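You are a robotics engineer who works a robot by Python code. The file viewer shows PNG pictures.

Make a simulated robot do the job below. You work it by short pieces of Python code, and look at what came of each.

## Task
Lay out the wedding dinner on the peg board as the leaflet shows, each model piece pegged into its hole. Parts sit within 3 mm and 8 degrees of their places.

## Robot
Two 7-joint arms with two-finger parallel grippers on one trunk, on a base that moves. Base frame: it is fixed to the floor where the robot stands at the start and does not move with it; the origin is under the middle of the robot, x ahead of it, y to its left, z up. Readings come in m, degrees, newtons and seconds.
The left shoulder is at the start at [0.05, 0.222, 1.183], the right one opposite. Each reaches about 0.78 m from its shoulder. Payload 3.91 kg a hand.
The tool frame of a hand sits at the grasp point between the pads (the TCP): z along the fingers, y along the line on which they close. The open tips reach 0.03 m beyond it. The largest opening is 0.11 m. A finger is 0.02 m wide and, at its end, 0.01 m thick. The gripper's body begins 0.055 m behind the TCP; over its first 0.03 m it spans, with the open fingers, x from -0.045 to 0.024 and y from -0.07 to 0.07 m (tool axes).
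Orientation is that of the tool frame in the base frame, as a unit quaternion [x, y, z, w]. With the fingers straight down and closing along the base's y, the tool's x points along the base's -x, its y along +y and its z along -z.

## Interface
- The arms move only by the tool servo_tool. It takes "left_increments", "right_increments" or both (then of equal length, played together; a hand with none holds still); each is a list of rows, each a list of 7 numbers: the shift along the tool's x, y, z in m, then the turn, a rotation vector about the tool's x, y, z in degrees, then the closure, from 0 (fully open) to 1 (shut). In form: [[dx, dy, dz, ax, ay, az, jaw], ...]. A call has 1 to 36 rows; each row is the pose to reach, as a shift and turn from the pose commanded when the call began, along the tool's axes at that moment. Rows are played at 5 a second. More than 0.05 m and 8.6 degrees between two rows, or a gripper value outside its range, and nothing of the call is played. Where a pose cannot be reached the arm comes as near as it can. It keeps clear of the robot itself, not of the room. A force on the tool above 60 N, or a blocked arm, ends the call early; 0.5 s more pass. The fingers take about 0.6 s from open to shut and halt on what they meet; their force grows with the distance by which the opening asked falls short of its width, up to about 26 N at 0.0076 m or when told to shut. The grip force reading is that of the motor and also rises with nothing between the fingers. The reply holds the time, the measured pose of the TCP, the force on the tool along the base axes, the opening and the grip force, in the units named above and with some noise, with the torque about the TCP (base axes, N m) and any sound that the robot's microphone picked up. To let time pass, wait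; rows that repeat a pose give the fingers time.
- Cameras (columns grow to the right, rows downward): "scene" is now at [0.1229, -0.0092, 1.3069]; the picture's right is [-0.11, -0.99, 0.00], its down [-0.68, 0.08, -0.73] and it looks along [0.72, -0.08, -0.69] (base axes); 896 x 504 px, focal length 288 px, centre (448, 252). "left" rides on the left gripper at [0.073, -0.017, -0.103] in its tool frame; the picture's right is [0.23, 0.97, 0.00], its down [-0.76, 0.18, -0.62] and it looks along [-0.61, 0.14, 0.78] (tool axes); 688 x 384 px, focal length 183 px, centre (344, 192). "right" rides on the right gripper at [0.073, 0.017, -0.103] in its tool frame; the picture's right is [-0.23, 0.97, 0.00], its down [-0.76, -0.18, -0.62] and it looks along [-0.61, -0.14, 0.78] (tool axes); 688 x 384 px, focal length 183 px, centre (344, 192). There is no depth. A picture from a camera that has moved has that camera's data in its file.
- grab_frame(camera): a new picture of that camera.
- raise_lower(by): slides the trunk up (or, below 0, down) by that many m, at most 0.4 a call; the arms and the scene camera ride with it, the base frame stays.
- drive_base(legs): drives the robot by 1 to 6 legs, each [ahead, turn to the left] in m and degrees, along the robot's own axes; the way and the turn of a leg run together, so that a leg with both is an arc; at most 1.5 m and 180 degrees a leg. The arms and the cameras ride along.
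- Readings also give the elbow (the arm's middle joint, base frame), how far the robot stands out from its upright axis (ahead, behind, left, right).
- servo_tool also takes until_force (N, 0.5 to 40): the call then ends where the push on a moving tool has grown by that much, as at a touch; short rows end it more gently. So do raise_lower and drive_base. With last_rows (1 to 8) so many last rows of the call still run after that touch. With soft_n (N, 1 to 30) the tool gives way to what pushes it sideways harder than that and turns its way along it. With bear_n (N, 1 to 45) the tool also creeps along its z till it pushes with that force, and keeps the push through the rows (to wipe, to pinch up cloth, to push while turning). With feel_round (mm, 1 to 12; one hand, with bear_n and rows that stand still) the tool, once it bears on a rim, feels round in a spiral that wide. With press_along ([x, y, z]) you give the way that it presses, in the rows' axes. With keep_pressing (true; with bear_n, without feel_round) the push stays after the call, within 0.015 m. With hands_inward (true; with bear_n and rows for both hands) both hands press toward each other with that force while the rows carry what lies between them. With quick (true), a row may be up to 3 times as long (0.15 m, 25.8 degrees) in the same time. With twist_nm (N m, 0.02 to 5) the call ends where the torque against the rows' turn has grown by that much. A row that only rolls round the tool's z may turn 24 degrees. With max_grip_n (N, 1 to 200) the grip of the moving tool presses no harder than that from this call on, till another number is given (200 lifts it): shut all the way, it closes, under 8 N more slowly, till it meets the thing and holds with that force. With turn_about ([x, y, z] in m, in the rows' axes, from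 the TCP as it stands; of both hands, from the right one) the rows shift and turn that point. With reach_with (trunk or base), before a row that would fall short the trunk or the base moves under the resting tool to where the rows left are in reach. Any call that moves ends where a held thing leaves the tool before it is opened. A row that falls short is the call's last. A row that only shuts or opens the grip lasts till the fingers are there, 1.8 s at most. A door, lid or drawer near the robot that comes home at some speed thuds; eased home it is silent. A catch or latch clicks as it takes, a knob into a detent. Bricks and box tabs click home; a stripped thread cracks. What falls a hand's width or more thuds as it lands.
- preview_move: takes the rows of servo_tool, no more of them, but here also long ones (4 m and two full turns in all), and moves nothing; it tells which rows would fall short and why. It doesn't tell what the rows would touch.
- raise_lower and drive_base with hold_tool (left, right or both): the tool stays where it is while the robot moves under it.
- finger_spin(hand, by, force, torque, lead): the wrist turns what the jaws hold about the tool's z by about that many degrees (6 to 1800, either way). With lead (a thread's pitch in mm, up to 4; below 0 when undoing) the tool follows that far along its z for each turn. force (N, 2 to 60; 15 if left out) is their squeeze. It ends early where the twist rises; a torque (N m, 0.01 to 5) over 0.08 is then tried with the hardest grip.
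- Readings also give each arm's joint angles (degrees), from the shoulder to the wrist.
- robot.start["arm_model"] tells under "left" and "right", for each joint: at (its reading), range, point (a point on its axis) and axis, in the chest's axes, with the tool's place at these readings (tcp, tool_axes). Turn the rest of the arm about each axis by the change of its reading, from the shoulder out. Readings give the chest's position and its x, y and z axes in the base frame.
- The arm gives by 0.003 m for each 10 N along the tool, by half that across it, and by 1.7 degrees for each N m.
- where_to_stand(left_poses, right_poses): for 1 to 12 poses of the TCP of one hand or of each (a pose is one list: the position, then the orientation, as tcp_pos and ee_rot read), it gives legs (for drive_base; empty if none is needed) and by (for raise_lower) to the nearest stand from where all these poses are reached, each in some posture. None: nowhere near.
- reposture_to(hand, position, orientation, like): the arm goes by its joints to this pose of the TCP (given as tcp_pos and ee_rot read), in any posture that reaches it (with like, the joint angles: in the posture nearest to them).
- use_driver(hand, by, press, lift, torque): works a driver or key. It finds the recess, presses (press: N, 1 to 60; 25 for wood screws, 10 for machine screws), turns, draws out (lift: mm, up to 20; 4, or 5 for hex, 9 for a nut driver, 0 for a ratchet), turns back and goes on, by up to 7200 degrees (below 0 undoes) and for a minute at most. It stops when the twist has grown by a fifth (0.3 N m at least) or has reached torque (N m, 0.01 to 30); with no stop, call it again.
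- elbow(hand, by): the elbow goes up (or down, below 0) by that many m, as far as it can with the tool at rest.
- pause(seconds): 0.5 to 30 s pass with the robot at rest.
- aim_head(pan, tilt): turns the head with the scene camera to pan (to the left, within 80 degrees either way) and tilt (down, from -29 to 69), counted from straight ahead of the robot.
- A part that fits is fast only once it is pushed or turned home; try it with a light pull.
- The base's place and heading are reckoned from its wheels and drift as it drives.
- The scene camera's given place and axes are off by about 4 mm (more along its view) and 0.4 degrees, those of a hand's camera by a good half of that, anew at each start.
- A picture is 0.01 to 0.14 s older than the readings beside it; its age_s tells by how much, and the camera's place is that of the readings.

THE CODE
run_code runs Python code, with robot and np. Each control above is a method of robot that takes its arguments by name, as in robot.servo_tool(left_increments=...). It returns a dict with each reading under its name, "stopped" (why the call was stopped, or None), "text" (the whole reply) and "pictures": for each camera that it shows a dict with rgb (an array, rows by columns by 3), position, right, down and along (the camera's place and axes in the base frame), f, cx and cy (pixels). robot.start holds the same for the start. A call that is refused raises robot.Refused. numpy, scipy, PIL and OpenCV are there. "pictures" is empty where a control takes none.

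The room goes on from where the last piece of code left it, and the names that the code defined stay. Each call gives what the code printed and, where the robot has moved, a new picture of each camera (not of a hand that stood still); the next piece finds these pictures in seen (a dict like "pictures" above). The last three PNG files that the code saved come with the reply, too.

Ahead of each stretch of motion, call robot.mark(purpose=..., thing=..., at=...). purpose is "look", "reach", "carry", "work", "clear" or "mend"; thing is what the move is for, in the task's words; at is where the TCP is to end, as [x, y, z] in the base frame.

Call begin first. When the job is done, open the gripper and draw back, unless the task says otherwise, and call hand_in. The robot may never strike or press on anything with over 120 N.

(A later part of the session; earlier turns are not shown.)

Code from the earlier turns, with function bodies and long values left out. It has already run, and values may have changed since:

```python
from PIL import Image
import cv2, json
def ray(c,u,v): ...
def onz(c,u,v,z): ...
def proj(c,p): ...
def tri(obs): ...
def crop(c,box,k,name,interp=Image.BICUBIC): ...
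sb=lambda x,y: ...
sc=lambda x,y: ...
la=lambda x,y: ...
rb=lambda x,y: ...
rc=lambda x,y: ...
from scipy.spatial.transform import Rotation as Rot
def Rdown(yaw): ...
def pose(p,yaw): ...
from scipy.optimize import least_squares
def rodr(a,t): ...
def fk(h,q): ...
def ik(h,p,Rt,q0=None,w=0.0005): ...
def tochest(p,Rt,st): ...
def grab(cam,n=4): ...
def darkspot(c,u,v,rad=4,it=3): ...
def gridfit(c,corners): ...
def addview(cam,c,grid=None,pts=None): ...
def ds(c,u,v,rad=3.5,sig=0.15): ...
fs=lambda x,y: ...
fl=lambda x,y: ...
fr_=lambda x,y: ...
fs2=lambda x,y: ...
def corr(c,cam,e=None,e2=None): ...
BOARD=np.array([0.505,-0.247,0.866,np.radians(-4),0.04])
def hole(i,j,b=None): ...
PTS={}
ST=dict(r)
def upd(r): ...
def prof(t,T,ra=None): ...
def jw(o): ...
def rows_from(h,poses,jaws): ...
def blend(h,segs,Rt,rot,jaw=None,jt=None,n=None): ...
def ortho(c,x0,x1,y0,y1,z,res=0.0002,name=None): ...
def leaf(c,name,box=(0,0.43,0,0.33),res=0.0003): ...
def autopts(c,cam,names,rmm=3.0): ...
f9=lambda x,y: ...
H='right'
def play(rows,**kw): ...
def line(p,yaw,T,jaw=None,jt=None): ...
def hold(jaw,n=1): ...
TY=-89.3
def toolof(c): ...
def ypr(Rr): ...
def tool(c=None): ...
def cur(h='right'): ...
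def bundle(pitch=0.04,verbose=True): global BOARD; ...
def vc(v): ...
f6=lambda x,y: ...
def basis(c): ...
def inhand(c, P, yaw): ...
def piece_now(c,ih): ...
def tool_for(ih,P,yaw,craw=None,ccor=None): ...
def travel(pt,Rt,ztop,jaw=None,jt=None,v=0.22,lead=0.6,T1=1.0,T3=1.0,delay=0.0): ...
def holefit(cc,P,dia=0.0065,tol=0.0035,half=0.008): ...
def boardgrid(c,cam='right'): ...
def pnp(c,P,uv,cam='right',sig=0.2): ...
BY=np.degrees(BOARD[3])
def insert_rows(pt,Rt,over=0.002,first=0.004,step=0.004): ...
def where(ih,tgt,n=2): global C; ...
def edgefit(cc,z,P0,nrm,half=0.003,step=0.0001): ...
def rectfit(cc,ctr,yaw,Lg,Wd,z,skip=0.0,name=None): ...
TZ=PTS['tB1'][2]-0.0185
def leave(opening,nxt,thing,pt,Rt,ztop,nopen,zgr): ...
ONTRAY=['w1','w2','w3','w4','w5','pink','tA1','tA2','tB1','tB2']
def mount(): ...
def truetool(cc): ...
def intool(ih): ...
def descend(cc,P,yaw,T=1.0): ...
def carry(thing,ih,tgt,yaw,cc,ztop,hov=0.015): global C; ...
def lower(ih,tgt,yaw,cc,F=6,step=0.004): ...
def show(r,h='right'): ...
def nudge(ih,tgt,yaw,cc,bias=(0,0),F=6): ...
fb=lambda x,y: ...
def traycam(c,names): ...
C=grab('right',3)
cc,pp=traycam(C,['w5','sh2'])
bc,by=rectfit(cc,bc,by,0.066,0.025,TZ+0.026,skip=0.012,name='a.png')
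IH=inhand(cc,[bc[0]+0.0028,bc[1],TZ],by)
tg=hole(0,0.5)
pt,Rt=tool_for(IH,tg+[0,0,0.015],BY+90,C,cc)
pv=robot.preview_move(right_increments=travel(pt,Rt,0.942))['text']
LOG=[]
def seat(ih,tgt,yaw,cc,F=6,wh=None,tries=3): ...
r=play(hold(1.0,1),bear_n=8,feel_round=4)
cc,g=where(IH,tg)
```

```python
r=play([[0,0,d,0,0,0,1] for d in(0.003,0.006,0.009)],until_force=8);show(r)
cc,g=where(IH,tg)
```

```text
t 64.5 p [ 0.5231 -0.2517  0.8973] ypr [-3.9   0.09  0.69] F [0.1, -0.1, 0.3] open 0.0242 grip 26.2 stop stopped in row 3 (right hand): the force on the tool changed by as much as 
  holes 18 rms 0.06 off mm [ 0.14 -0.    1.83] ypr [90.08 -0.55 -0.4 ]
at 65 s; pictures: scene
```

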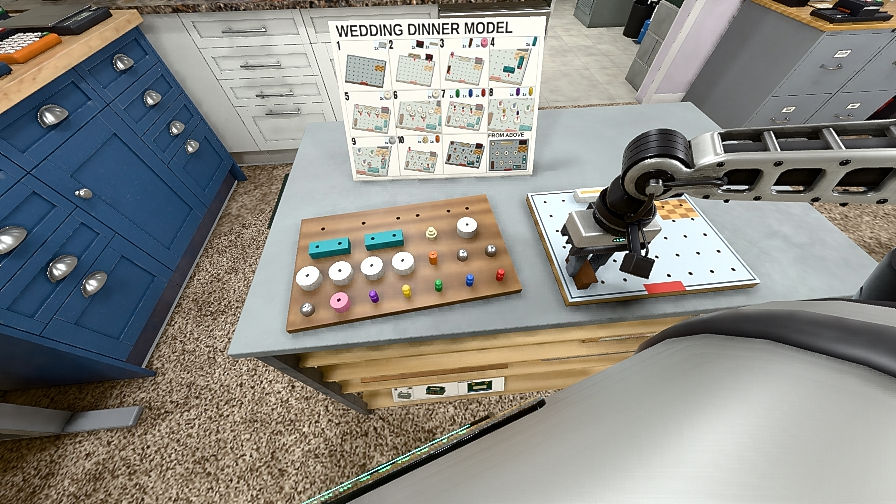

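```python
def traygrid(c,cam,names):
    cc=corr(c,cam);pp={}
    for n in names:
        q=darkspot(c,*proj(cc,PTS[n]),3.5)
        if q: pp[n]=(q[0][0],q[0][1],0.15)
    return pp
PTS['th_b1']=np.array([0.7179,-0.058,TZ]);PTS['th_b2']=np.array([0.7184,-0.098,TZ])
Cs=grab('scene',3);pp=traygrid(Cs,'scene',ONTRAY+['sh1','sh2','hh1','hh2','th_b1','th_b2'])
for n in pp: print(n,onz(corr(Cs,'scene'),*pp[n][:2],PTS[n][2])-PTS[n])
gs={}
for k in [(5,0),(6,0),(7,0),(5,1),(6,1),(7,1),(5,2),(6,2),(7,2),(0,4),(0,5),(1,5)]:
    q=darkspot(Cs,*proj(corr(Cs,'scene'),hole(*k)),3.5)
    if q and np.linalg.norm(q[0]-proj(corr(Cs,'scene'),hole(*k)))<1.5: gs[k]=q[0]
addview('scene',Cs,gs,pp);print(list(gs))
names=bundle();BY=np.degrees(BOARD[3])
for n in ONTRAY+['sh2']: print(n,PTS[n])
P=PTS['pink']
r=leave(0.04,"pink cake table","bar",np.array([P[0],P[1],0.922]),Rdown(TY),0.945,0.042,0.89)
C=grab('right',3)
cc,pp=traycam(C,ONTRAY)
```

```text
w1 [-0. -0.  0.]
w2 [-0.0004  0.      0.    ]
w3 [-0.0001 -0.      0.    ]
w4 [0.0002 0.0001 0.    ]
w5 [-0.0001 -0.0004  0.    ]
pink [-0.0001  0.0001  0.    ]
tA1 [-0.     -0.0003  0.    ]
tA2 [-0.0001 -0.0003  0.    ]
tB1 [-0.0002 -0.0002  0.    ]
tB2 [-0.0001 -0.0002  0.    ]
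sh1 [-0.0001  0.0002  0.    ]
sh2 [0.0003 0.0003 0.    ]
hh1 [-0.0006 -0.0002  0.    ]
hh2 [-0.0008  0.0001  0.    ]
th_b1 [0.0001 0.001  0.    ]
th_b2 [0.0003 0.0012 0.    ]
[(5, 0), (6, 0), (7, 0), (5, 1), (6, 1), (7, 1), (5, 2), (6, 2), (7, 2), (0, 4), (0, 5), (1, 5)]
rms 0.37567204948727584
scene [0.08 1.5  1.88] [-0.11 -0.34  0.05] sd [0.89 1.46 1.88] [0.08 0.08 0.08]
left [ 2.26 -0.53  0.14] [-0.08  0.01  0.01] sd [1.08 1.61 1.96] [0.17 0.14 0.11]
right [-1.41  1.1  -0.34] [-0.31  0.05  0.04] sd [0.45 1.37 1.71] [0.05 0.06 0.07]
board [ 0.5052 -0.2474  0.8584] -4.240470466265988 0.039997379170824146 sd [0.4517 0.4202 2.1597 1.2754 0.01  ]
  e2 right [-0.32  0.3  -0.09] [ 0.014 -0.011 -0.05 ]
  e2 right [ 0.49 -0.43 -0.26] [0.022 0.021 0.002]
  e2 right [-0.11 -0.45  0.45] [-0.005  0.014  0.008]
  e2 scene [-0.02  0.19  0.21] [ 0.028 -0.012 -0.008]
w1 [0.5956 0.2084 0.8744]
w2 [0.5962 0.1545 0.8743]
w3 [0.5969 0.1006 0.8742]
w4 [0.5976 0.0467 0.8742]
w5 [ 0.6591 -0.0824  0.8741]
pink [0.5393 0.1538 0.8742]
tA1 [0.6556 0.1972 0.8743]
tA2 [0.6561 0.1572 0.8742]
tB1 [0.6569 0.0974 0.8741]
tB2 [0.6574 0.0575 0.874 ]
sh2 [0.7178 0.0081 0.8553]
t 69.2 p [0.5394 0.154  0.921 ] ypr [-89.42   0.38  -0.02] F [-0.8, 0.5, 0.4] open 0.0424 grip 0.1 stop 
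  arrival error mm [ 0.2  0.2 -1. ]
  tray pnp ['w1', 'w2', 'pink', 'tA1', 'tA2', 'tB1'] rms 0.04 [ 0.58  0.42 -0.36]
at 69 s; pictures: scene, right
```

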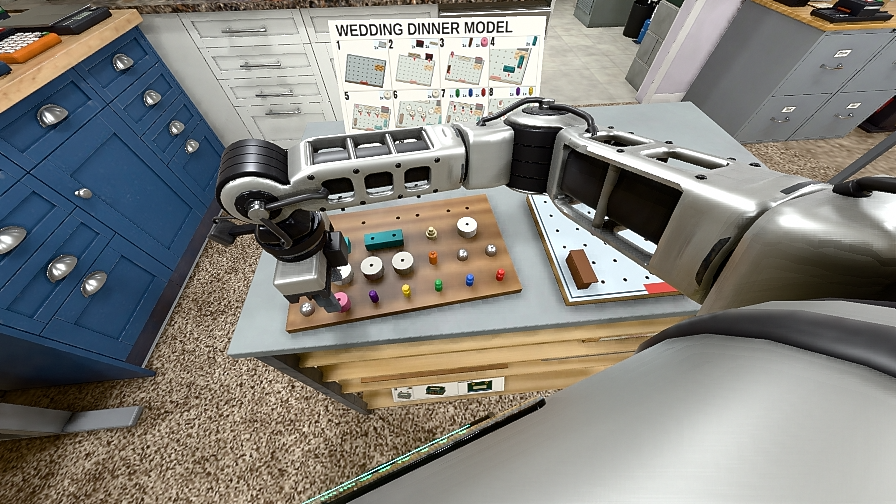

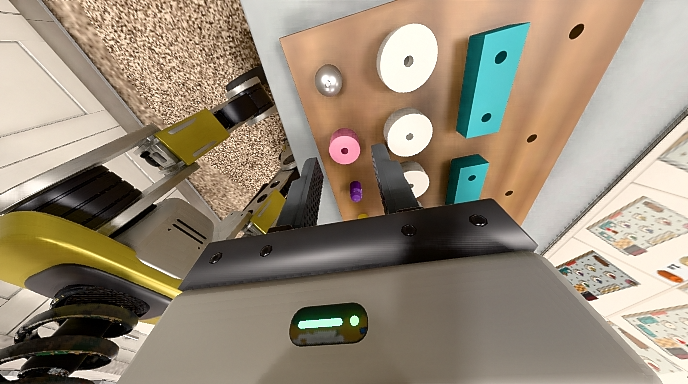

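```python
def circfit(cc,ctr,rad,z,angs=None,half0=0.002,name=None,prior=0.001,quiet=False):
    x=np.array([ctr[0],ctr[1],rad]);a=np.radians(np.arange(0,360,7.5) if angs is None else angs);N=np.c_[np.cos(a),np.sin(a)]
    for half in(half0,0.0012):
        Q,w=edgefit(cc,z,x[:2]+x[2]*N,N,half);Q=Q[w>0.5]
        rs=least_squares(lambda x:np.r_[(np.linalg.norm(Q-x[:2],axis=1)-x[2])/0.0002,(x[2]-rad)/prior],x,x_scale=1e-3,loss='cauchy');x=rs.x
    if name:
        m=rad+0.012;im=ortho(cc,x[0]-m,x[0]+m,x[1]-m,x[1]+m,z,0.0001).copy()
        for q in Q: cv2.circle(im,(int((x[1]+m-q[1])/0.0001),int((x[0]+m-q[0])/0.0001)),2,(0,255,0),-1)
        Image.fromarray(im).save(name)
    if not quiet: print('  circle',x[:2],'D %.2f'%(x[2]*2e3),'inl',(abs(rs.fun)<1.5).sum(),'/',len(rs.fun))
    return x
addview('right',C,None,{**pp,**{n:(*q[0],0.2) for n in('hh1','hh2','sh1') for q in[holefit(cc,PTS[n],dia=0.0082)] if q}})
circfit(cc,PTS['pink'],0.015,PTS['pink'][2]);circfit(cc,PTS['w1'],0.02,PTS['w1'][2])
HT=0.019
P=PTS['pink']
r=play(descend(cc,[P[0],P[1],TZ+0.034],TY));show(r)
r=play(hold(1.0));show(r)
ONTRAY.remove('pink')
C=grab('right',3);cc,pp=traycam(C,ONTRAY+['hh1','hh2'])
def tophole(cc,P,dia):
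    q=holefit(cc,P,dia=dia);return onz(cc,*q[0],P[2])
Pt=tophole(cc,P,0.007);print(Pt);circfit(cc,Pt,0.015,P[2],angs=np.r_[35:146:7.5,215:326:7.5],name='a.png')
IH=inhand(cc,Pt-[0,0,HT],0.7);print('in tool',intool(IH)*1e3)
tg=hole(0,5)
carry("pink cake table",IH,tg,0.7,cc,0.94)
cc,g=where(IH,tg,3)
Pn,Rn=piece_now(cc,IH);top=Pn+Rn.apply([0,0,HT]);print('slip',(tophole(cc,top,0.007)-top)*1e3)
```

```text
circle [0.5394 0.154 ] D 27.61 inl 47 / 49
  circle [0.5954 0.2085] D 37.71 inl 46 / 49
  descend by [ -0.7   0.1 -31.9]
t 70.6 p [0.5389 0.1537 0.889 ] ypr [-88.84  -0.1   -0.16] F [-0.1, -0.6, -0.9] open 0.0424 grip 0.1 stop 
t 71.2 p [0.5389 0.1536 0.889 ] ypr [-88.85  -0.09  -0.15] F [0.9, 0.6, -0.6] open 0.0271 grip 25.6 stop 
  tray pnp ['w1', 'w2', 'tA1', 'tA2', 'hh1', 'hh2'] rms 0.16 [-0.18 -0.7  -0.97]
[0.539  0.1534 0.8742]
  circle [0.5393 0.154 ] D 27.50 inl 30 / 31
in tool [-1.1493  0.0239 34.1104]
t 75.3 p [ 0.7018 -0.2621  0.9086] ypr [-88.91  -0.09  -0.16] F [-0.8, 0.0, 0.1] open 0.0269 grip 26.0 stop 
  holes 10 rms 0.07 off mm [-2.31 -0.82 16.28] ypr [4.94 0.11 0.04]
slip [0.1133 0.2523 0.    ]
at 75 s; pictures: scene, right, a.png
```

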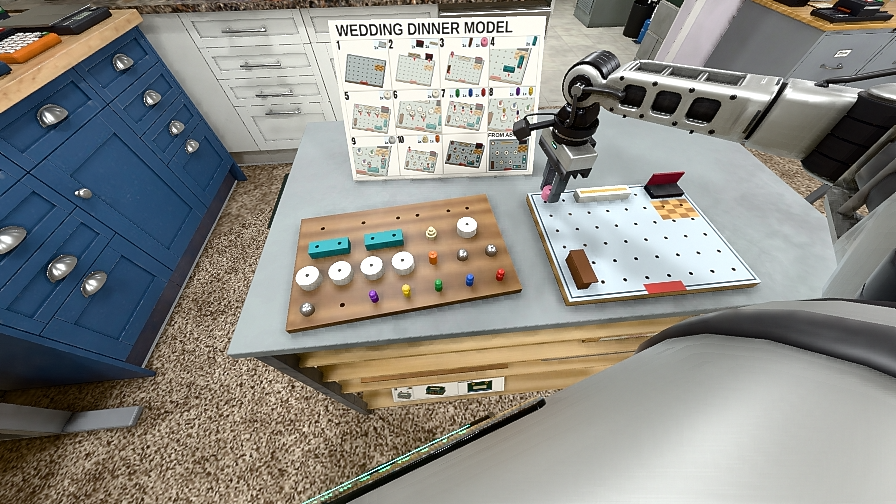

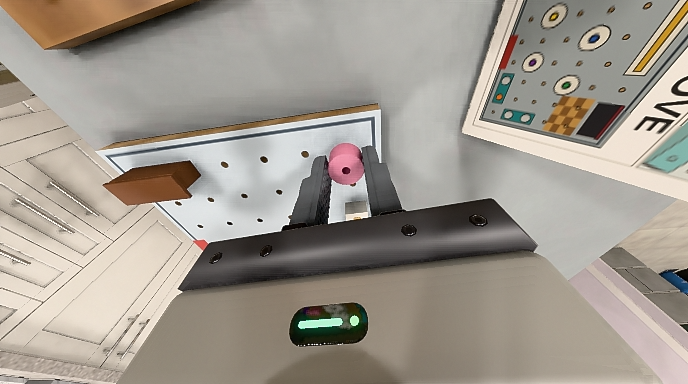

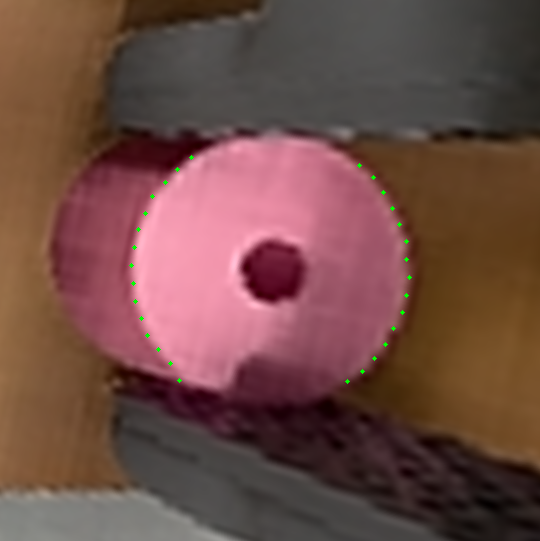

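```python
C_leaf=C;leaf(cc,'a.png',(0.0,0.12,0.0,0.1),0.0001)
addview('right',C,g,None)
ARC=np.r_[35:146:7.5,215:326:7.5]
x=circfit(cc,top,0.0138,top[2],angs=ARC);h_=tophole(cc,top,0.007);print((x[:2]-top[:2])*1e3)
top2=np.r_[0.6*x[:2]+0.4*h_[:2],top[2]]
IH=inhand(cc,top2-Rn.apply([0,0,HT]),0.7);IH['R']=basis(cc).T@Rn.as_matrix()
def approach(ih,tgt,yaw,cc,h,rot=True):
    pt,Rt=tool_for(ih,np.array(tgt)+[0,0,h],yaw,C,cc);p0,R0=cur();d=pt-p0
    if not rot:
        Rt=R0;d=np.array(tgt)+[0,0,h]-piece_now(cc,ih)[0]
    print('  cmd',np.round(d*1e3,2))
    r=play(blend(H,[([d[0],d[1],0],0,0.4),([0,0,d[2]],0,0.6)],Rt,(0,0.4)));show(r)
approach(IH,tg,0.7,cc,0.0105,rot=False)
cc,g=where(IH,tg,3)
```

```text
circle [ 0.7025 -0.2623] D 27.56 inl 29 / 31
[0.1545 0.6635]
  cmd [ 2.17  0.32 -5.78]
t 76.2 p [ 0.7023 -0.2612  0.9028] ypr [-88.96  -0.04  -0.09] F [0.4, 0.9, -0.3] open 0.0269 grip 26.3 stop 
  holes 10 rms 0.08 off mm [0.07 1.67 9.88] ypr [4.97 0.1  0.11]
at 76 s; pictures: scene, right, a.png
```

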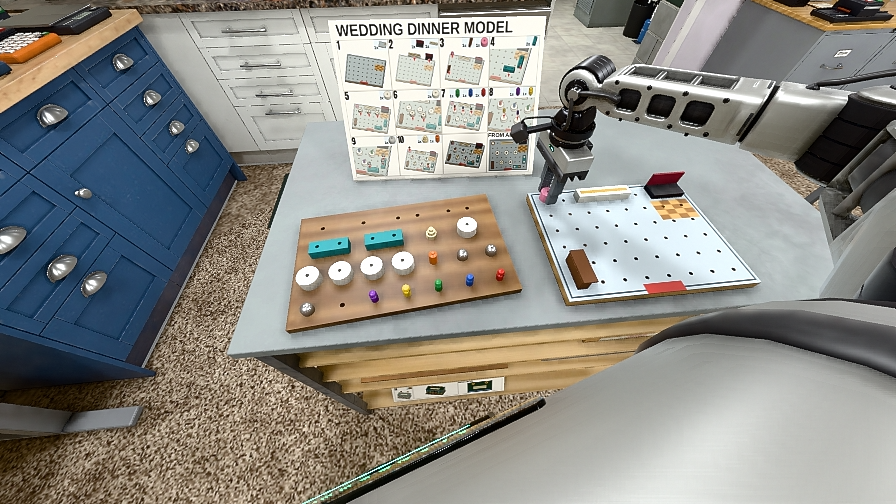

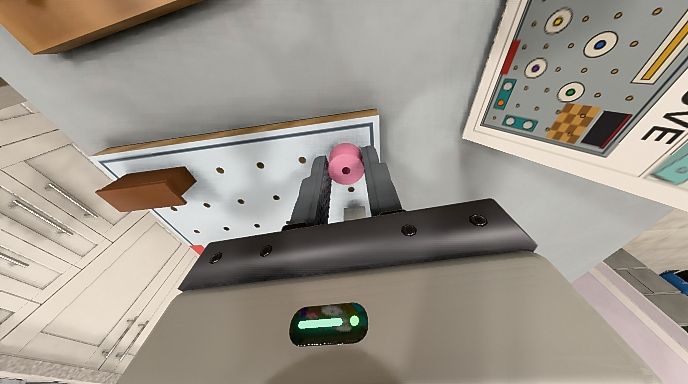

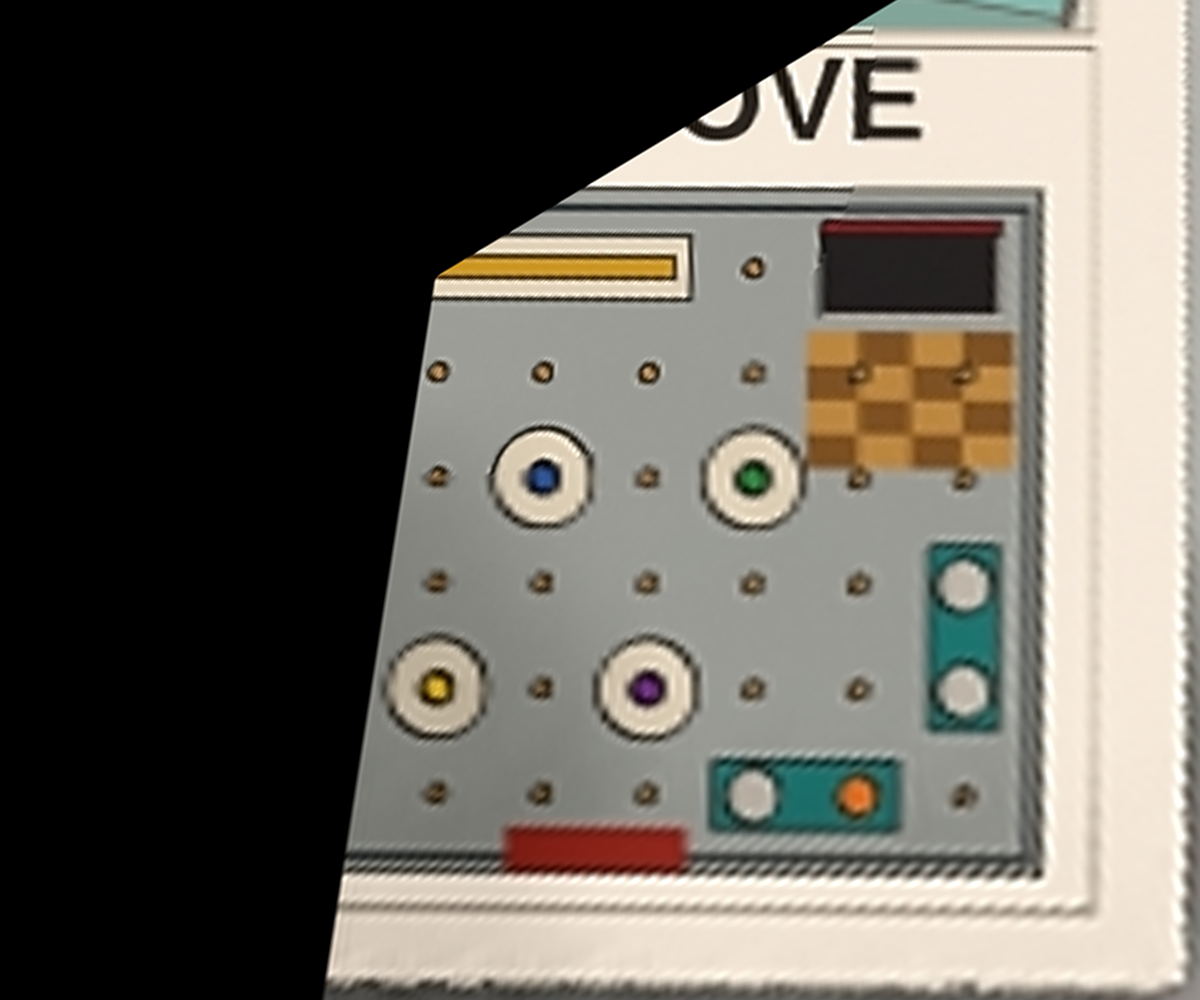

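```python
print(ST['right_joint angles'],ST['right_tcp_pos'])
cc,g=where(IH,tg,3)
d=tg-piece_now(cc,IH)[0];p0,R0=cur()
r=play(rows_from(H,[(p0+np.r_[d[:2]*k,0],R0) for k in(0.5,1)],[1,1]));show(r);print(ST['right_joint angles'],ST['right_tcp_pos'])
cc,g=where(IH,tg,1)
cc,g=where(IH,tg,3)
```

```text
[66.5, 65.9, -76.3, 92.2, -99.8, 82.8, -53.5] [0.7033, -0.2603, 0.9012]
  holes 10 rms 0.08 off mm [0.07 1.67 9.89] ypr [4.97 0.09 0.11]
t 77.0 p [ 0.704  -0.2629  0.9021] ypr [-88.87  -0.09  -0.15] F [-0.6, -0.7, 0.0] open 0.0269 grip 25.8 stop 
[66.4, 66.2, -76.3, 92.2, -99.8, 82.6, -53.8] [0.7025, -0.2638, 0.9022]
  holes 10 rms 0.07 off mm [-0.29 -0.71  9.61] ypr [4.95 0.11 0.06]
  holes 10 rms 0.07 off mm [-0.29 -0.71  9.61] ypr [4.95 0.11 0.06]
at 77 s; pictures: scene
```

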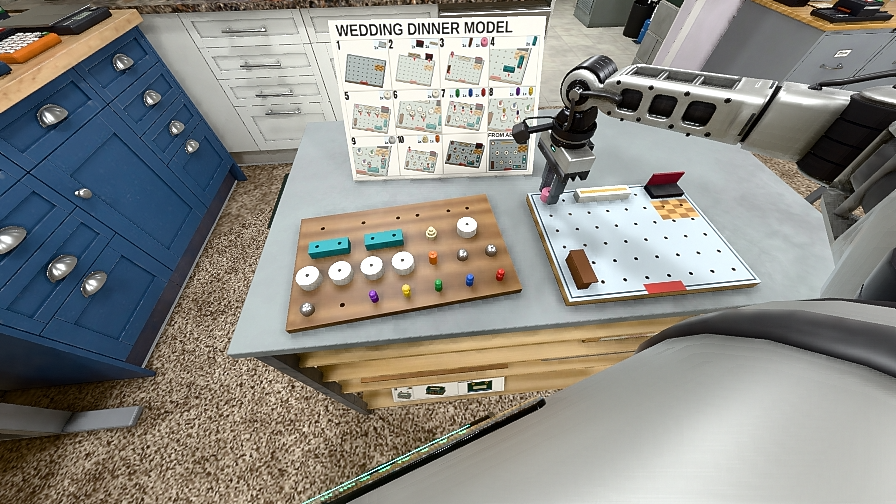

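```python
def wiggle(ih,tgt,yaw,cc,F=8,rad=0.0009,peg=0.008,rot=True,deep=0.0026):
    pt,Rt=tool_for(ih,np.array(tgt),yaw,C,cc);p0,R0=cur()
    if not rot: Rt=R0;pt=p0+np.array(tgt)-piece_now(cc,ih)[0]
    rim=pt[2]+peg;gap=p0[2]-rim;P=[]
    if gap>0.003:
        P.append(np.r_[p0[:2]+(pt[:2]-p0[:2])*0.75,p0[2]-min(gap*0.3,0.003)])
        if gap>0.008: P.append(np.r_[pt[:2],rim+0.005])
    P.append(np.r_[pt[:2],rim+min(0.001,max(gap,0)+0.0004)]);P.append(np.r_[pt[:2],rim-0.0008])
    for k in range(6):
        a=k*2*np.pi/5;P.append(np.r_[pt[:2]+rad*np.array([np.cos(a),np.sin(a)]),rim-0.001-(deep-0.001)*k/5])
    P+= [np.r_[pt[:2],rim-0.005],np.r_[pt[:2],rim-0.0095],np.r_[pt[:2],pt[2]-0.006]]
    r=play(rows_from(H,[(p,Rt) for p in P],[1.0]*len(P)),until_force=F);show(r);print('  rows',len(P));return r
wiggle(IH,tg,0.7,cc,rot=False);cc,g=where(IH,tg)
```

```text
t 79.9 p [ 0.7042 -0.2628  0.8931] ypr [-88.93   0.04  -0.09] F [0.4, 2.5, -0.6] open 0.0269 grip 26.0 stop stopped in row 11 (right hand): the force on the tool changed by as much as
  rows 11
  holes 10 rms 0.06 off mm [ 0.   -0.26  0.21] ypr [4.97 0.07 0.2 ]
at 80 s; pictures: scene, right
```

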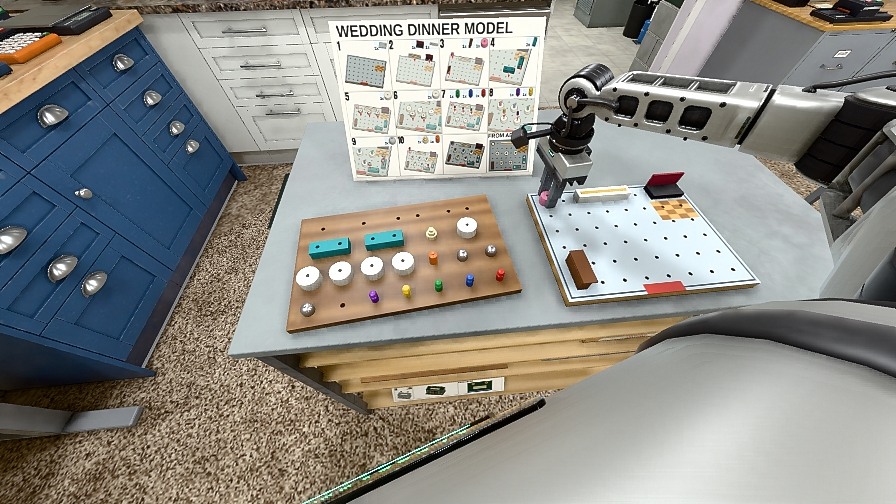

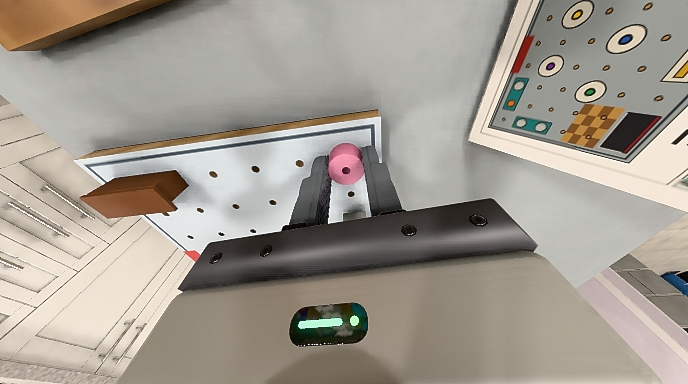

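```python
def box(ctr,yaw,Wd,Lg,z0,z1,off=(0,0)):
    Rz=Rot.from_euler('z',yaw,degrees=True);pts=[np.array([ctr[0],ctr[1],0])+Rz.apply([a*Wd/2+off[0],b*Lg/2+off[1],0]) for a,b in[(-1,-1),(1,-1),(1,1),(-1,1)]]
    return [[p+[0,0,z] for p in pts+pts[:1]] for z in(z0,z1)]
def overlay(cc,polys,bx,k,name):
    im=np.array(Image.fromarray(cc['rgb']).crop(bx).resize(((bx[2]-bx[0])*k,(bx[3]-bx[1])*k),Image.BICUBIC))
    for pl in polys:
        uv=(proj(cc,np.array(pl))-bx[:2])*k-0.5;cv2.polylines(im,[np.round(uv*16).astype(np.int32)],False,(0,255,0),1,cv2.LINE_AA,4)
    Image.fromarray(im).save(name)
BZ=BOARD[2]
overlay(cc,box(hole(0,.5),BY+90,0.018,0.061,BZ,BZ+0.023)[:1]+box(hole(0,.5),BY+90,0.025,0.066,BZ,BZ+0.026,(-0.0028,0))[1:],(60,150,220,240),8,'a.png')
P=(PTS['tB1']+PTS['tB2'])/2
r=leave(0.042,"teal buffet table","pink cake table",np.array([P[0],P[1],0.921]),Rdown(TY),0.935,0.042,0.89)
C=grab('right',3)
ONTRAY+=['hh1','hh2','sh1','sh2']
cc,pp=traycam(C,ONTRAY);addview('right',C,None,pp)
tc,ty=rectfit(cc,P,0.7,0.072,0.027,P[2],name='b.png');print(P)
```

```text
t 83.9 p [0.6594 0.0782 0.9201] ypr [-89.47  -0.17  -0.1 ] F [0.0, 0.3, 0.4] open 0.0421 grip 0.1 stop 
  arrival error mm [ 2.3  0.8 -0.9]
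  tray pnp ['w2', 'w3', 'tA2', 'tB1', 'tB2', 'hh2', 'sh1'] rms 0.23 [-0.55  0.54 -0.23]
  rect [0.6571 0.0773] yaw 0.72 W 25.7 L 69.6 inl 62 / 70
[0.6571 0.0774 0.874 ]
at 84 s; pictures: scene, right, a.png, b.png
```

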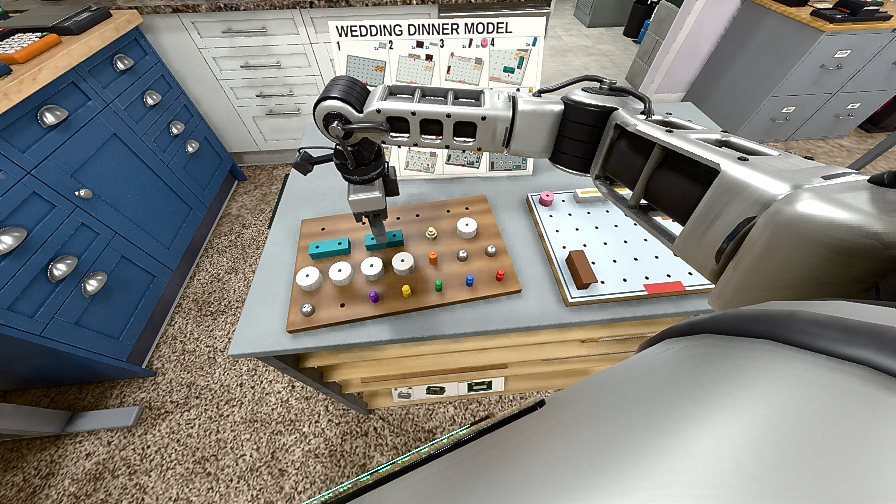

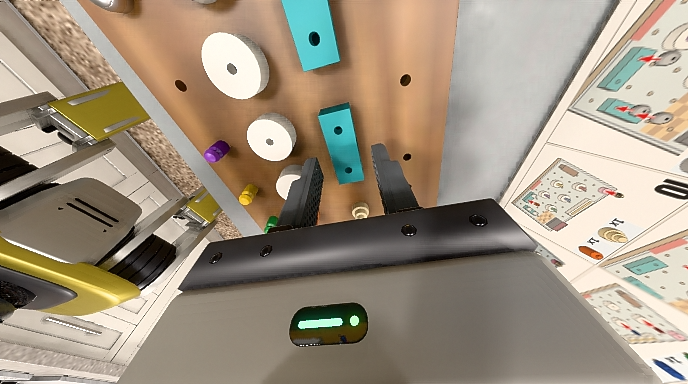

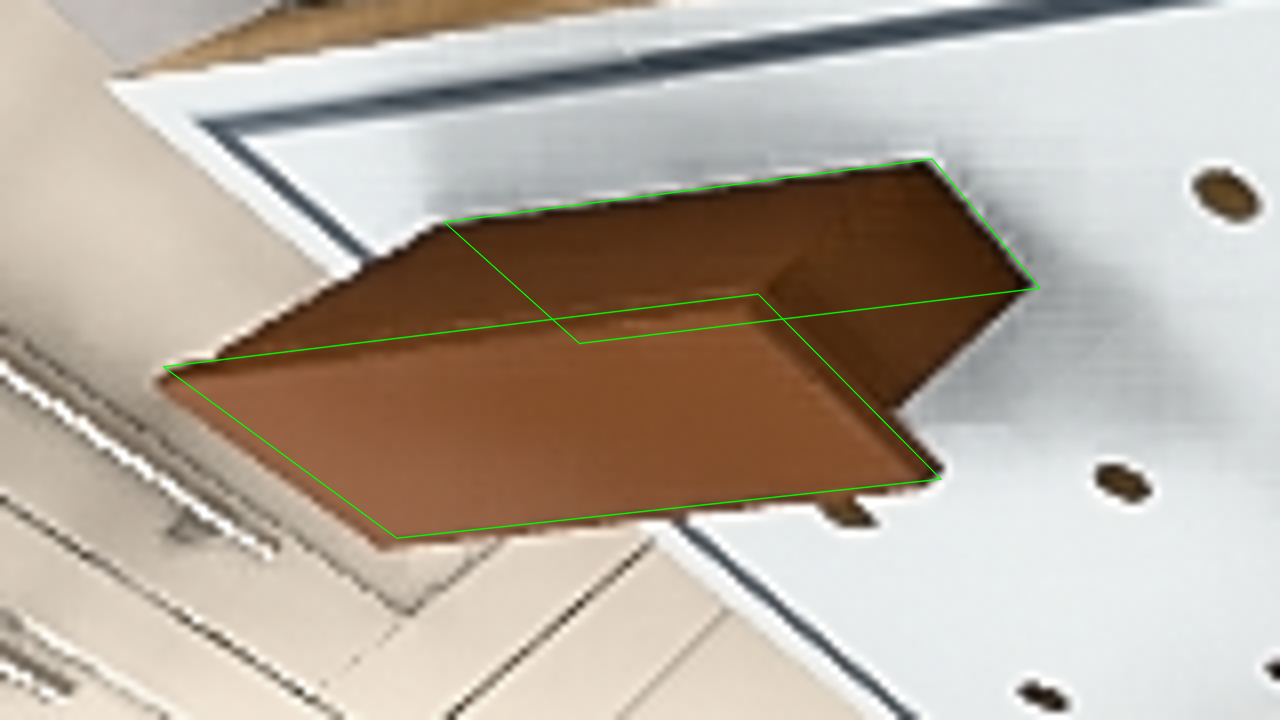

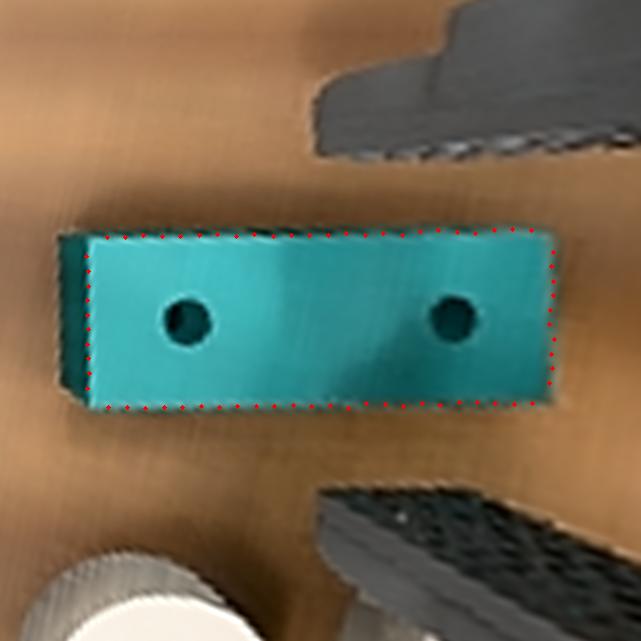

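```python
r=play(descend(cc,[*tc,TZ+0.034],ty-90));show(r)
r=play(hold(1.0));show(r)
names=bundle(verbose=False);BY=np.degrees(BOARD[3]);BZ=BOARD[2];print(BOARD,[PTS[n] for n in('hh1','hh2','sh1','sh2')])
TZ=np.mean([PTS[n][2] for n in('hh1','hh2','sh1','sh2')]);ZT=np.mean([PTS[n][2] for n in('w1','w2','w3','w4','tA1','tA2','tB1','tB2')]);print('tray',TZ,'tops',ZT)
def tealfit(cc,ctr,yaw,z):
    c1,y1=rectfit(cc,ctr,yaw,0.0697,0.0258,z,skip=0.012)
    ey=np.array([-np.sin(np.radians(y1)),np.cos(np.radians(y1))]);hs=[holefit(cc,np.r_[c1+s_*0.02*ey,z],dia=0.007) for s_ in(1,-1)]
    if all(hs):
        a,b=[onz(cc,*q[0],z)[:2] for q in hs];c2=(a+b)/2;y2=np.degrees(np.arctan2(-(a-b)[0],(a-b)[1]));y2=y1+(y2-y1+90)%180-90
        print('  holes',c2,'yaw %.2f'%y2,'pitch %.2f'%(np.linalg.norm(a-b)*1e3));return (c1+c2)/2,(y1+y2)/2
    return c1,y1
for n in('tB1','tB2'): ONTRAY.remove(n)
C=grab('right',3);cc,pp=traycam(C,ONTRAY)
tc,ty=tealfit(cc,tc,ty,ZT)
IH=inhand(cc,[*tc,ZT-HT],ty);print('in tool',intool(IH)*1e3)
tg=hole(5.5,0)
if abs(ST['right_opening']-0.025)<0.003:
    carry("teal buffet table",IH,tg,BY,cc,0.945,hov=0.014)
    cc,g=where(IH,tg,3)
    Pn,Rn=piece_now(cc,IH);top=Pn+Rn.apply([0,0,HT]);c2,y2=tealfit(cc,top[:2],BY,top[2]);print('slip',(c2-top[:2])*1e3)
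    if np.linalg.norm(c2-top[:2])<0.0006:
        wiggle(IH,tg,BY,cc);cc,g=where(IH,tg)
```

```text
descend by [ -1.7  -0.8 -31.1]
t 85.3 p [0.6573 0.0774 0.888 ] ypr [-88.93  -0.17  -0.1 ] F [-0.1, 0.1, 0.5] open 0.0421 grip 0.0 stop 
t 86.1 p [0.6573 0.0776 0.888 ] ypr [-88.93  -0.17  -0.09] F [-0.1, -0.6, -0.5] open 0.0253 grip 25.8 stop 
[ 0.5051 -0.2474  0.8584 -0.0738  0.04  ] [array([0.7154, 0.1982, 0.8551]), array([0.7165, 0.1183, 0.855 ]), array([0.7173, 0.0484, 0.8551]), array([0.7178, 0.0082, 0.8552])]
tray 0.8550954695382643 tops 0.8739855704628573
  tray pnp ['w2', 'w3', 'w4', 'tA2', 'hh2', 'sh1'] rms 0.06 [-0.46  0.28 -0.35]
  rect [0.657  0.0777] yaw 0.53 W 25.6 L 69.4 inl 42 / 46
  holes [0.657  0.0775] yaw 0.58 pitch 40.03
in tool [-0.0296  0.1722 33.4798]
t 90.9 p [ 0.4867 -0.4665  0.9038] ypr [-93.7    0.17   0.21] F [-0.2, -0.3, -1.0] open 0.0251 grip 26.1 stop 
  holes 12 rms 0.06 off mm [-1.46  0.79 11.67] ypr [-0.1  -0.31  0.3 ]
  rect [ 0.4871 -0.4658] yaw -4.49 W 26.5 L 69.2 inl 40 / 46
  holes [ 0.4874 -0.4661] yaw -4.29 pitch 39.86
slip [-0.0692  0.1496]
t 93.9 p [ 0.4903 -0.4679  0.8919] ypr [-93.75  -0.3   -0.5 ] F [-2.1, 0.7, 1.0] open 0.0251 grip 26.1 stop stopped in row 12 (right hand): the force on the tool changed by as much as
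  rows 12
  holes 12 rms 0.06 off mm [0.42 0.42 0.29] ypr [-0.19  0.4  -0.13]
at 94 s; pictures: scene, right
```

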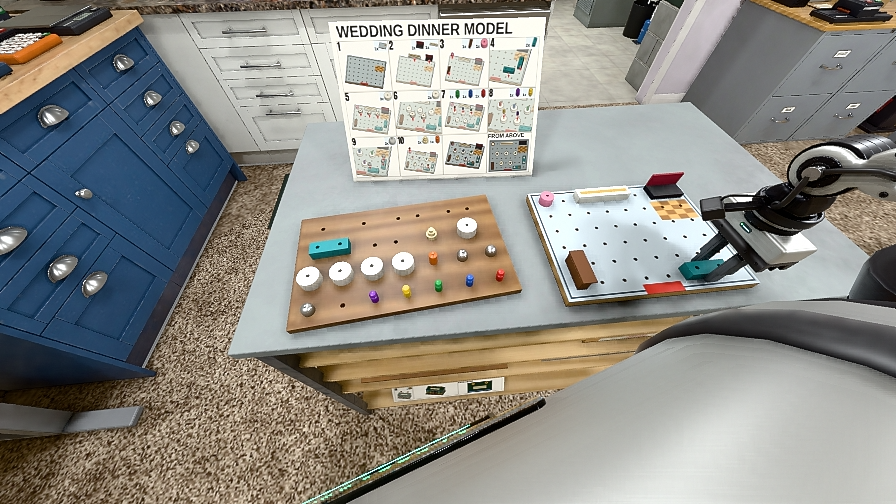

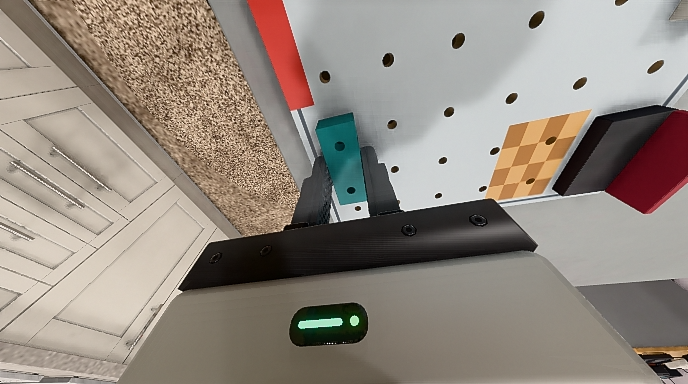

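```python
def vacated(c,cc,new):
    for n,P in new.items():
        q=holefit(cc,np.array([P[0],P[1],TZ]),dia=0.0082)
        PTS[n]=onz(cc,*q[0],TZ) if q else np.array([P[0],P[1],TZ])
        ONTRAY.append(n)
P=(PTS['tA1']+PTS['tA2'])/2
r=leave(0.042,"teal buffet table","teal buffet table",np.array([P[0],P[1],0.921]),Rdown(TY),0.935,0.042,0.89)
for n in('tB1','tB2','pink'): PTS['th_'+n]=np.r_[PTS[n][:2],TZ];ONTRAY.append('th_'+n)
C=grab('right',3);cc,pp=traycam(C,ONTRAY)
tc,ty=rectfit(cc,P,0.7,0.0697,0.0258,ZT)
r=play(descend(cc,[*tc,TZ+0.034],ty-90));show(r)
r=play(hold(1.0));show(r)
for n in('tA1','tA2'): ONTRAY.remove(n)
C=grab('right',3);cc,pp=traycam(C,ONTRAY)
tc,ty=tealfit(cc,tc,ty,ZT)
IH=inhand(cc,[*tc,ZT-HT],ty);print('in tool',intool(IH)*1e3)
tg=hole(7,1.5)
pt,Rt=tool_for(IH,tg+[0,0,0.015],BY-90,C,cc)
pv=robot.preview_move(right_increments=travel(pt,Rt,0.945))['text'];print(pv)
if 'every row' in pv and abs(ST['right_opening']-0.025)<0.003:
    carry("teal buffet table",IH,tg,BY-90,cc,0.945,hov=0.015)
    cc,g=where(IH,tg,3);addview('right',C,g,None)
    Pn,Rn=piece_now(cc,IH);top=Pn+Rn.apply([0,0,HT]);c2,y2=tealfit(cc,top[:2],BY-90,top[2]);print('slip',(c2-top[:2])*1e3)
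    if np.linalg.norm(c2-top[:2])<0.0006 and len(g)>=4:
        wiggle(IH,tg,BY-90,cc);cc,g=where(IH,tg)
```

```text
t 99.5 p [0.6567 0.1791 0.9205] ypr [-89.54  -0.29   0.17] F [-0.2, 0.2, -0.1] open 0.0419 grip 0.0 stop 
  arrival error mm [ 0.9  1.7 -0.5]
  tray pnp ['w1', 'tA1', 'tA2', 'hh1', 'th_tB1', 'th_pink'] rms 0.06 [ 0.49 -0.47  0.21]
  rect [0.6558 0.1775] yaw 0.65 W 25.8 L 69.6 inl 67 / 70
  descend by [ -1.5  -1.8 -31. ]
t 100.9 p [0.6523 0.1756 0.8894] ypr [-89.25   0.22  -0.25] F [0.8, -0.3, 0.2] open 0.0419 grip 0.1 stop 
t 101.5 p [0.6524 0.1757 0.8895] ypr [-89.24   0.23  -0.2 ] F [0.0, 0.3, 0.4] open 0.0253 grip 26.1 stop 
  tray pnp ['w1', 'w2', 'hh1', 'hh2', 'th_pink'] rms 0.09 [ 1.43 -0.65 -0.48]
  rect [0.6537 0.1772] yaw 0.49 W 25.5 L 69.6 inl 43 / 46
  holes [0.6538 0.1769] yaw 0.85 pitch 40.21
in tool [ 0.6739 -0.1932 34.384 ]
every row is in reach
t 107.0 p [ 0.5432 -0.5306  0.9067] ypr [176.27   0.32  -0.19] F [-0.7, 0.1, -0.3] open 0.0253 grip 26.5 stop 
  holes 26 rms 0.06 off mm [ 2.03  1.77 13.69] ypr [-89.79   0.03   0.1 ]
  rect [ 0.5464 -0.5298] yaw -94.06 W 26.6 L 69.8 inl 34 / 46
  holes [ 0.5463 -0.5294] yaw -93.87 pitch 40.09
slip [ 0.08   -0.3051]
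t 109.8 p [ 0.5434 -0.5332  0.9017] ypr [175.7    0.11  -0.12] F [-2.7, -0.4, 0.7] open 0.0252 grip 25.7 stop stopped in row 11 (right hand): the force on the tool changed by as much as
  rows 12
  holes 26 rms 0.05 off mm [ 0.56 -0.16  7.62] ypr [-90.3    0.03  -0.1 ]
at 110 s; pictures: scene, right
```

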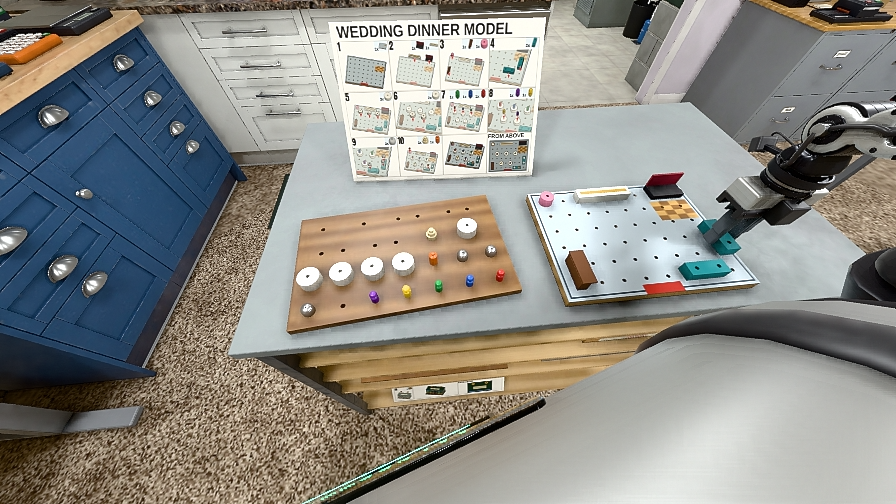

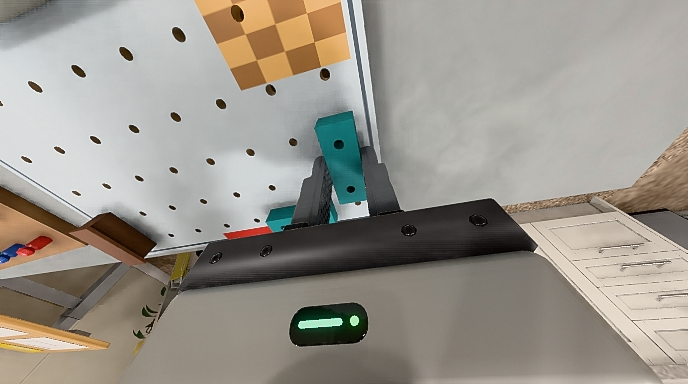

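```python
robot.mark(purpose="work",thing="teal buffet table",at=[0.543,-0.532,0.893])
def spring():
    F=np.array(ST['right_force'][:2]);n=np.linalg.norm(F)
    return np.r_[F/5000*(1 if n>1.2 else 0),0]
wiggle(IH,tg+spring(),BY-90,cc,rad=0.0006);cc,g=where(IH,tg)
```

```text
t 112.7 p [ 0.5407 -0.5318  0.8917] ypr [176.2    0.31  -0.13] F [0.2, -0.5, 2.5] open 0.0252 grip 26.5 stop stopped in row 11 (right hand): the force on the tool changed by as much as
  rows 11
  holes 25 rms 0.06 off mm [-0.72  0.29 -0.82] ypr [-89.81   0.03   0.09]
at 113 s; pictures: scene, right
```

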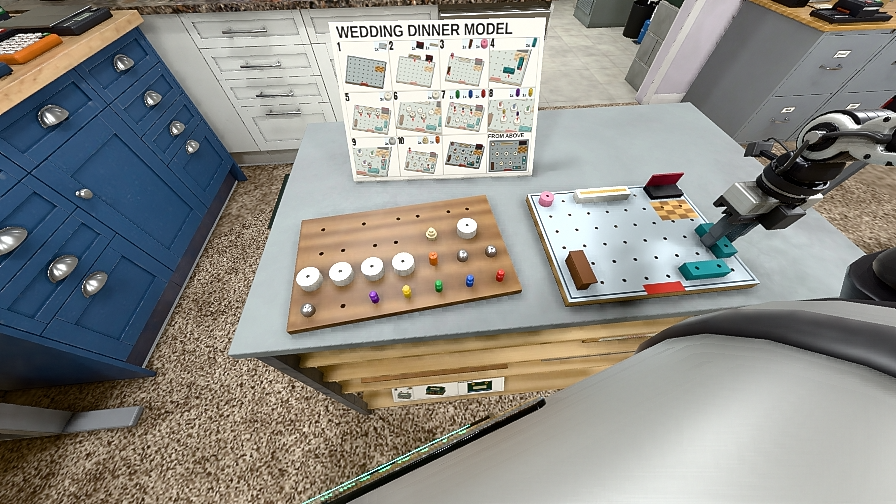

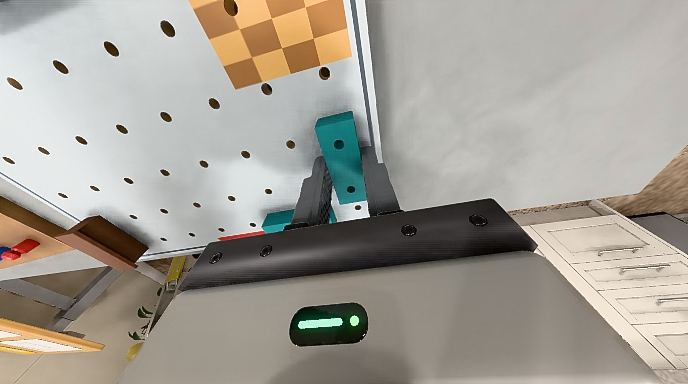

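```python
def roundfit(cc,top,rad,hd):
    x=circfit(cc,top,rad,top[2],angs=ARC);q=holefit(cc,np.r_[x[:2],top[2]],dia=hd)
    if q is None: return np.r_[x[:2],top[2]]
    h_=onz(cc,*q[0],top[2]);print('  hole-circle',np.round((h_[:2]-x[:2])*1e3,2));return np.r_[0.6*x[:2]+0.4*h_[:2],top[2]]
def seat2(ih,tg,cc,wh,thing,F=8,tries=2,**kw):
    wiggle(ih,tg,0,cc,F,rot=False,**kw);cc=wh()
    for k in range(tries):
        off=piece_now(cc,ih)[0]-tg
        if off[2]<0.002: return cc,True
        if np.linalg.norm(off[:2])>0.003: return cc,False
        wiggle(ih,tg+spring(),0,cc,F,rot=False,**{**kw,'rad':0.0007});cc=wh()
    return cc,(piece_now(cc,ih)[0]-tg)[2]<0.002
def do_table(n,cell,prev,popen,yaw=TY):
    global C,cc,IH,tg
    P=PTS[n]
    leave(popen,"white round table",prev,np.array([P[0],P[1],0.921]),Rdown(yaw),0.938,0.051,0.889)
    C=grab('right',3);cc,pp=traycam(C,ONTRAY)
    x=circfit(cc,P,0.0189,ZT);assert np.linalg.norm(x[:2]-P[:2])<0.002
    r=play(descend(cc,[*x[:2],TZ+0.034],yaw));show(r)
    assert np.linalg.norm(ST['right_force'])<4
    r=play(hold(1.0));show(r);assert abs(ST['right_opening']-0.037)<0.003
    ONTRAY.remove(n)
    C=grab('right',3);cc,pp=traycam(C,ONTRAY)
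    top=roundfit(cc,np.r_[x[:2],ZT],0.0189,0.0063)
    IH=inhand(cc,top-[0,0,HT],0);print('in tool',intool(IH)*1e3)
    tg=hole(*cell)
    carry("white round table",IH,tg,0,cc,0.945,hov=0.015)
    PTS['th_'+n]=np.r_[P[:2],TZ];ONTRAY.append('th_'+n)
    cc,g=where(IH,tg,3)
    Pn,Rn=piece_now(cc,IH);top=Pn+Rn.apply([0,0,HT]);t2=roundfit(cc,top,0.0189,0.0063);print('slip',(t2-top)*1e3)
    assert np.linalg.norm(t2-top)<0.0008 and len(g)>=4
    cc,ok=seat2(IH,tg,cc,lambda:where(IH,tg)[0],"white round table");print('SEATED' if ok else 'NOT SEATED');return ok
for n in('tA1','tA2'): PTS['th_'+n]=np.r_[PTS[n][:2],TZ];ONTRAY.append('th_'+n)
ONTRAY+=['th_b1','th_b2'];PTS['th_b1']=np.array([0.7185,-0.0568,TZ]);PTS['th_b2']=np.array([0.719,-0.0968,TZ])
ok=do_table('w5',(5,3),"teal buffet table",0.042)
```

```text
t 117.7 p [ 0.6625 -0.0803  0.9231] ypr [-89.49   0.13   0.15] F [0.0, 0.8, -0.4] open 0.0507 grip 0.0 stop 
  arrival error mm [3.4 2.1 2.1]
  tray pnp ['w5', 'th_b1', 'th_b2'] rms 0.12 [-0.1   0.46  0.9 ]
  circle [ 0.659  -0.0823] D 37.62 inl 45 / 49
  descend by [ -3.1  -1.1 -33.6]
t 118.8 p [ 0.6595 -0.0848  0.889 ] ypr [-89.47  -0.     0.04] F [0.0, 0.8, -0.6] open 0.0507 grip 0.0 stop 
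t 119.8 p [ 0.6605 -0.0834  0.8891] ypr [-89.34   0.02   0.01] F [-0.3, -0.6, -0.6] open 0.0372 grip 26.0 stop 
  tray pnp ['th_b1', 'th_b2'] rms 0.08 [-0.51 -0.06  0.09]
  circle [ 0.6601 -0.0829] D 37.95 inl 28 / 31
  hole-circle [ 0.02 -0.44]
in tool [ 0.2249  0.2073 33.9718]
t 123.7 p [ 0.6084 -0.4557  0.9082] ypr [-89.22  -0.22  -0.04] F [-0.3, -0.2, 0.7] open 0.0372 grip 26.4 stop 
  holes 16 rms 0.07 off mm [-1.45  0.72 16.05] ypr [ 4.21  0.04 -0.26]
  circle [ 0.6085 -0.4547] D 37.72 inl 21 / 31
  hole-circle [ 0.15 -0.34]
slip [-0.0462  0.0724  0.    ]
t 126.5 p [ 0.6096 -0.4582  0.899 ] ypr [-89.2   -0.33  -0.23] F [-2.1, 0.8, -1.3] open 0.0372 grip 25.6 stop stopped in row 12 (right hand): the force on the tool changed by as much as
  rows 13
  holes 15 rms 0.06 off mm [ 1.06 -0.75  6.11] ypr [ 4.21  0.18 -0.32]
t 129.6 p [ 0.6096 -0.4569  0.8911] ypr [-89.3   -0.27   0.45] F [-0.1, -0.1, 0.6] open 0.0369 grip 25.5 stop stopped in row 11 (right hand): the force on the tool changed by as much as
  rows 11
  holes 15 rms 0.07 off mm [-0.16  0.01 -0.84] ypr [ 4.15 -0.41 -0.29]
SEATED
at 130 s; pictures: scene, right
```

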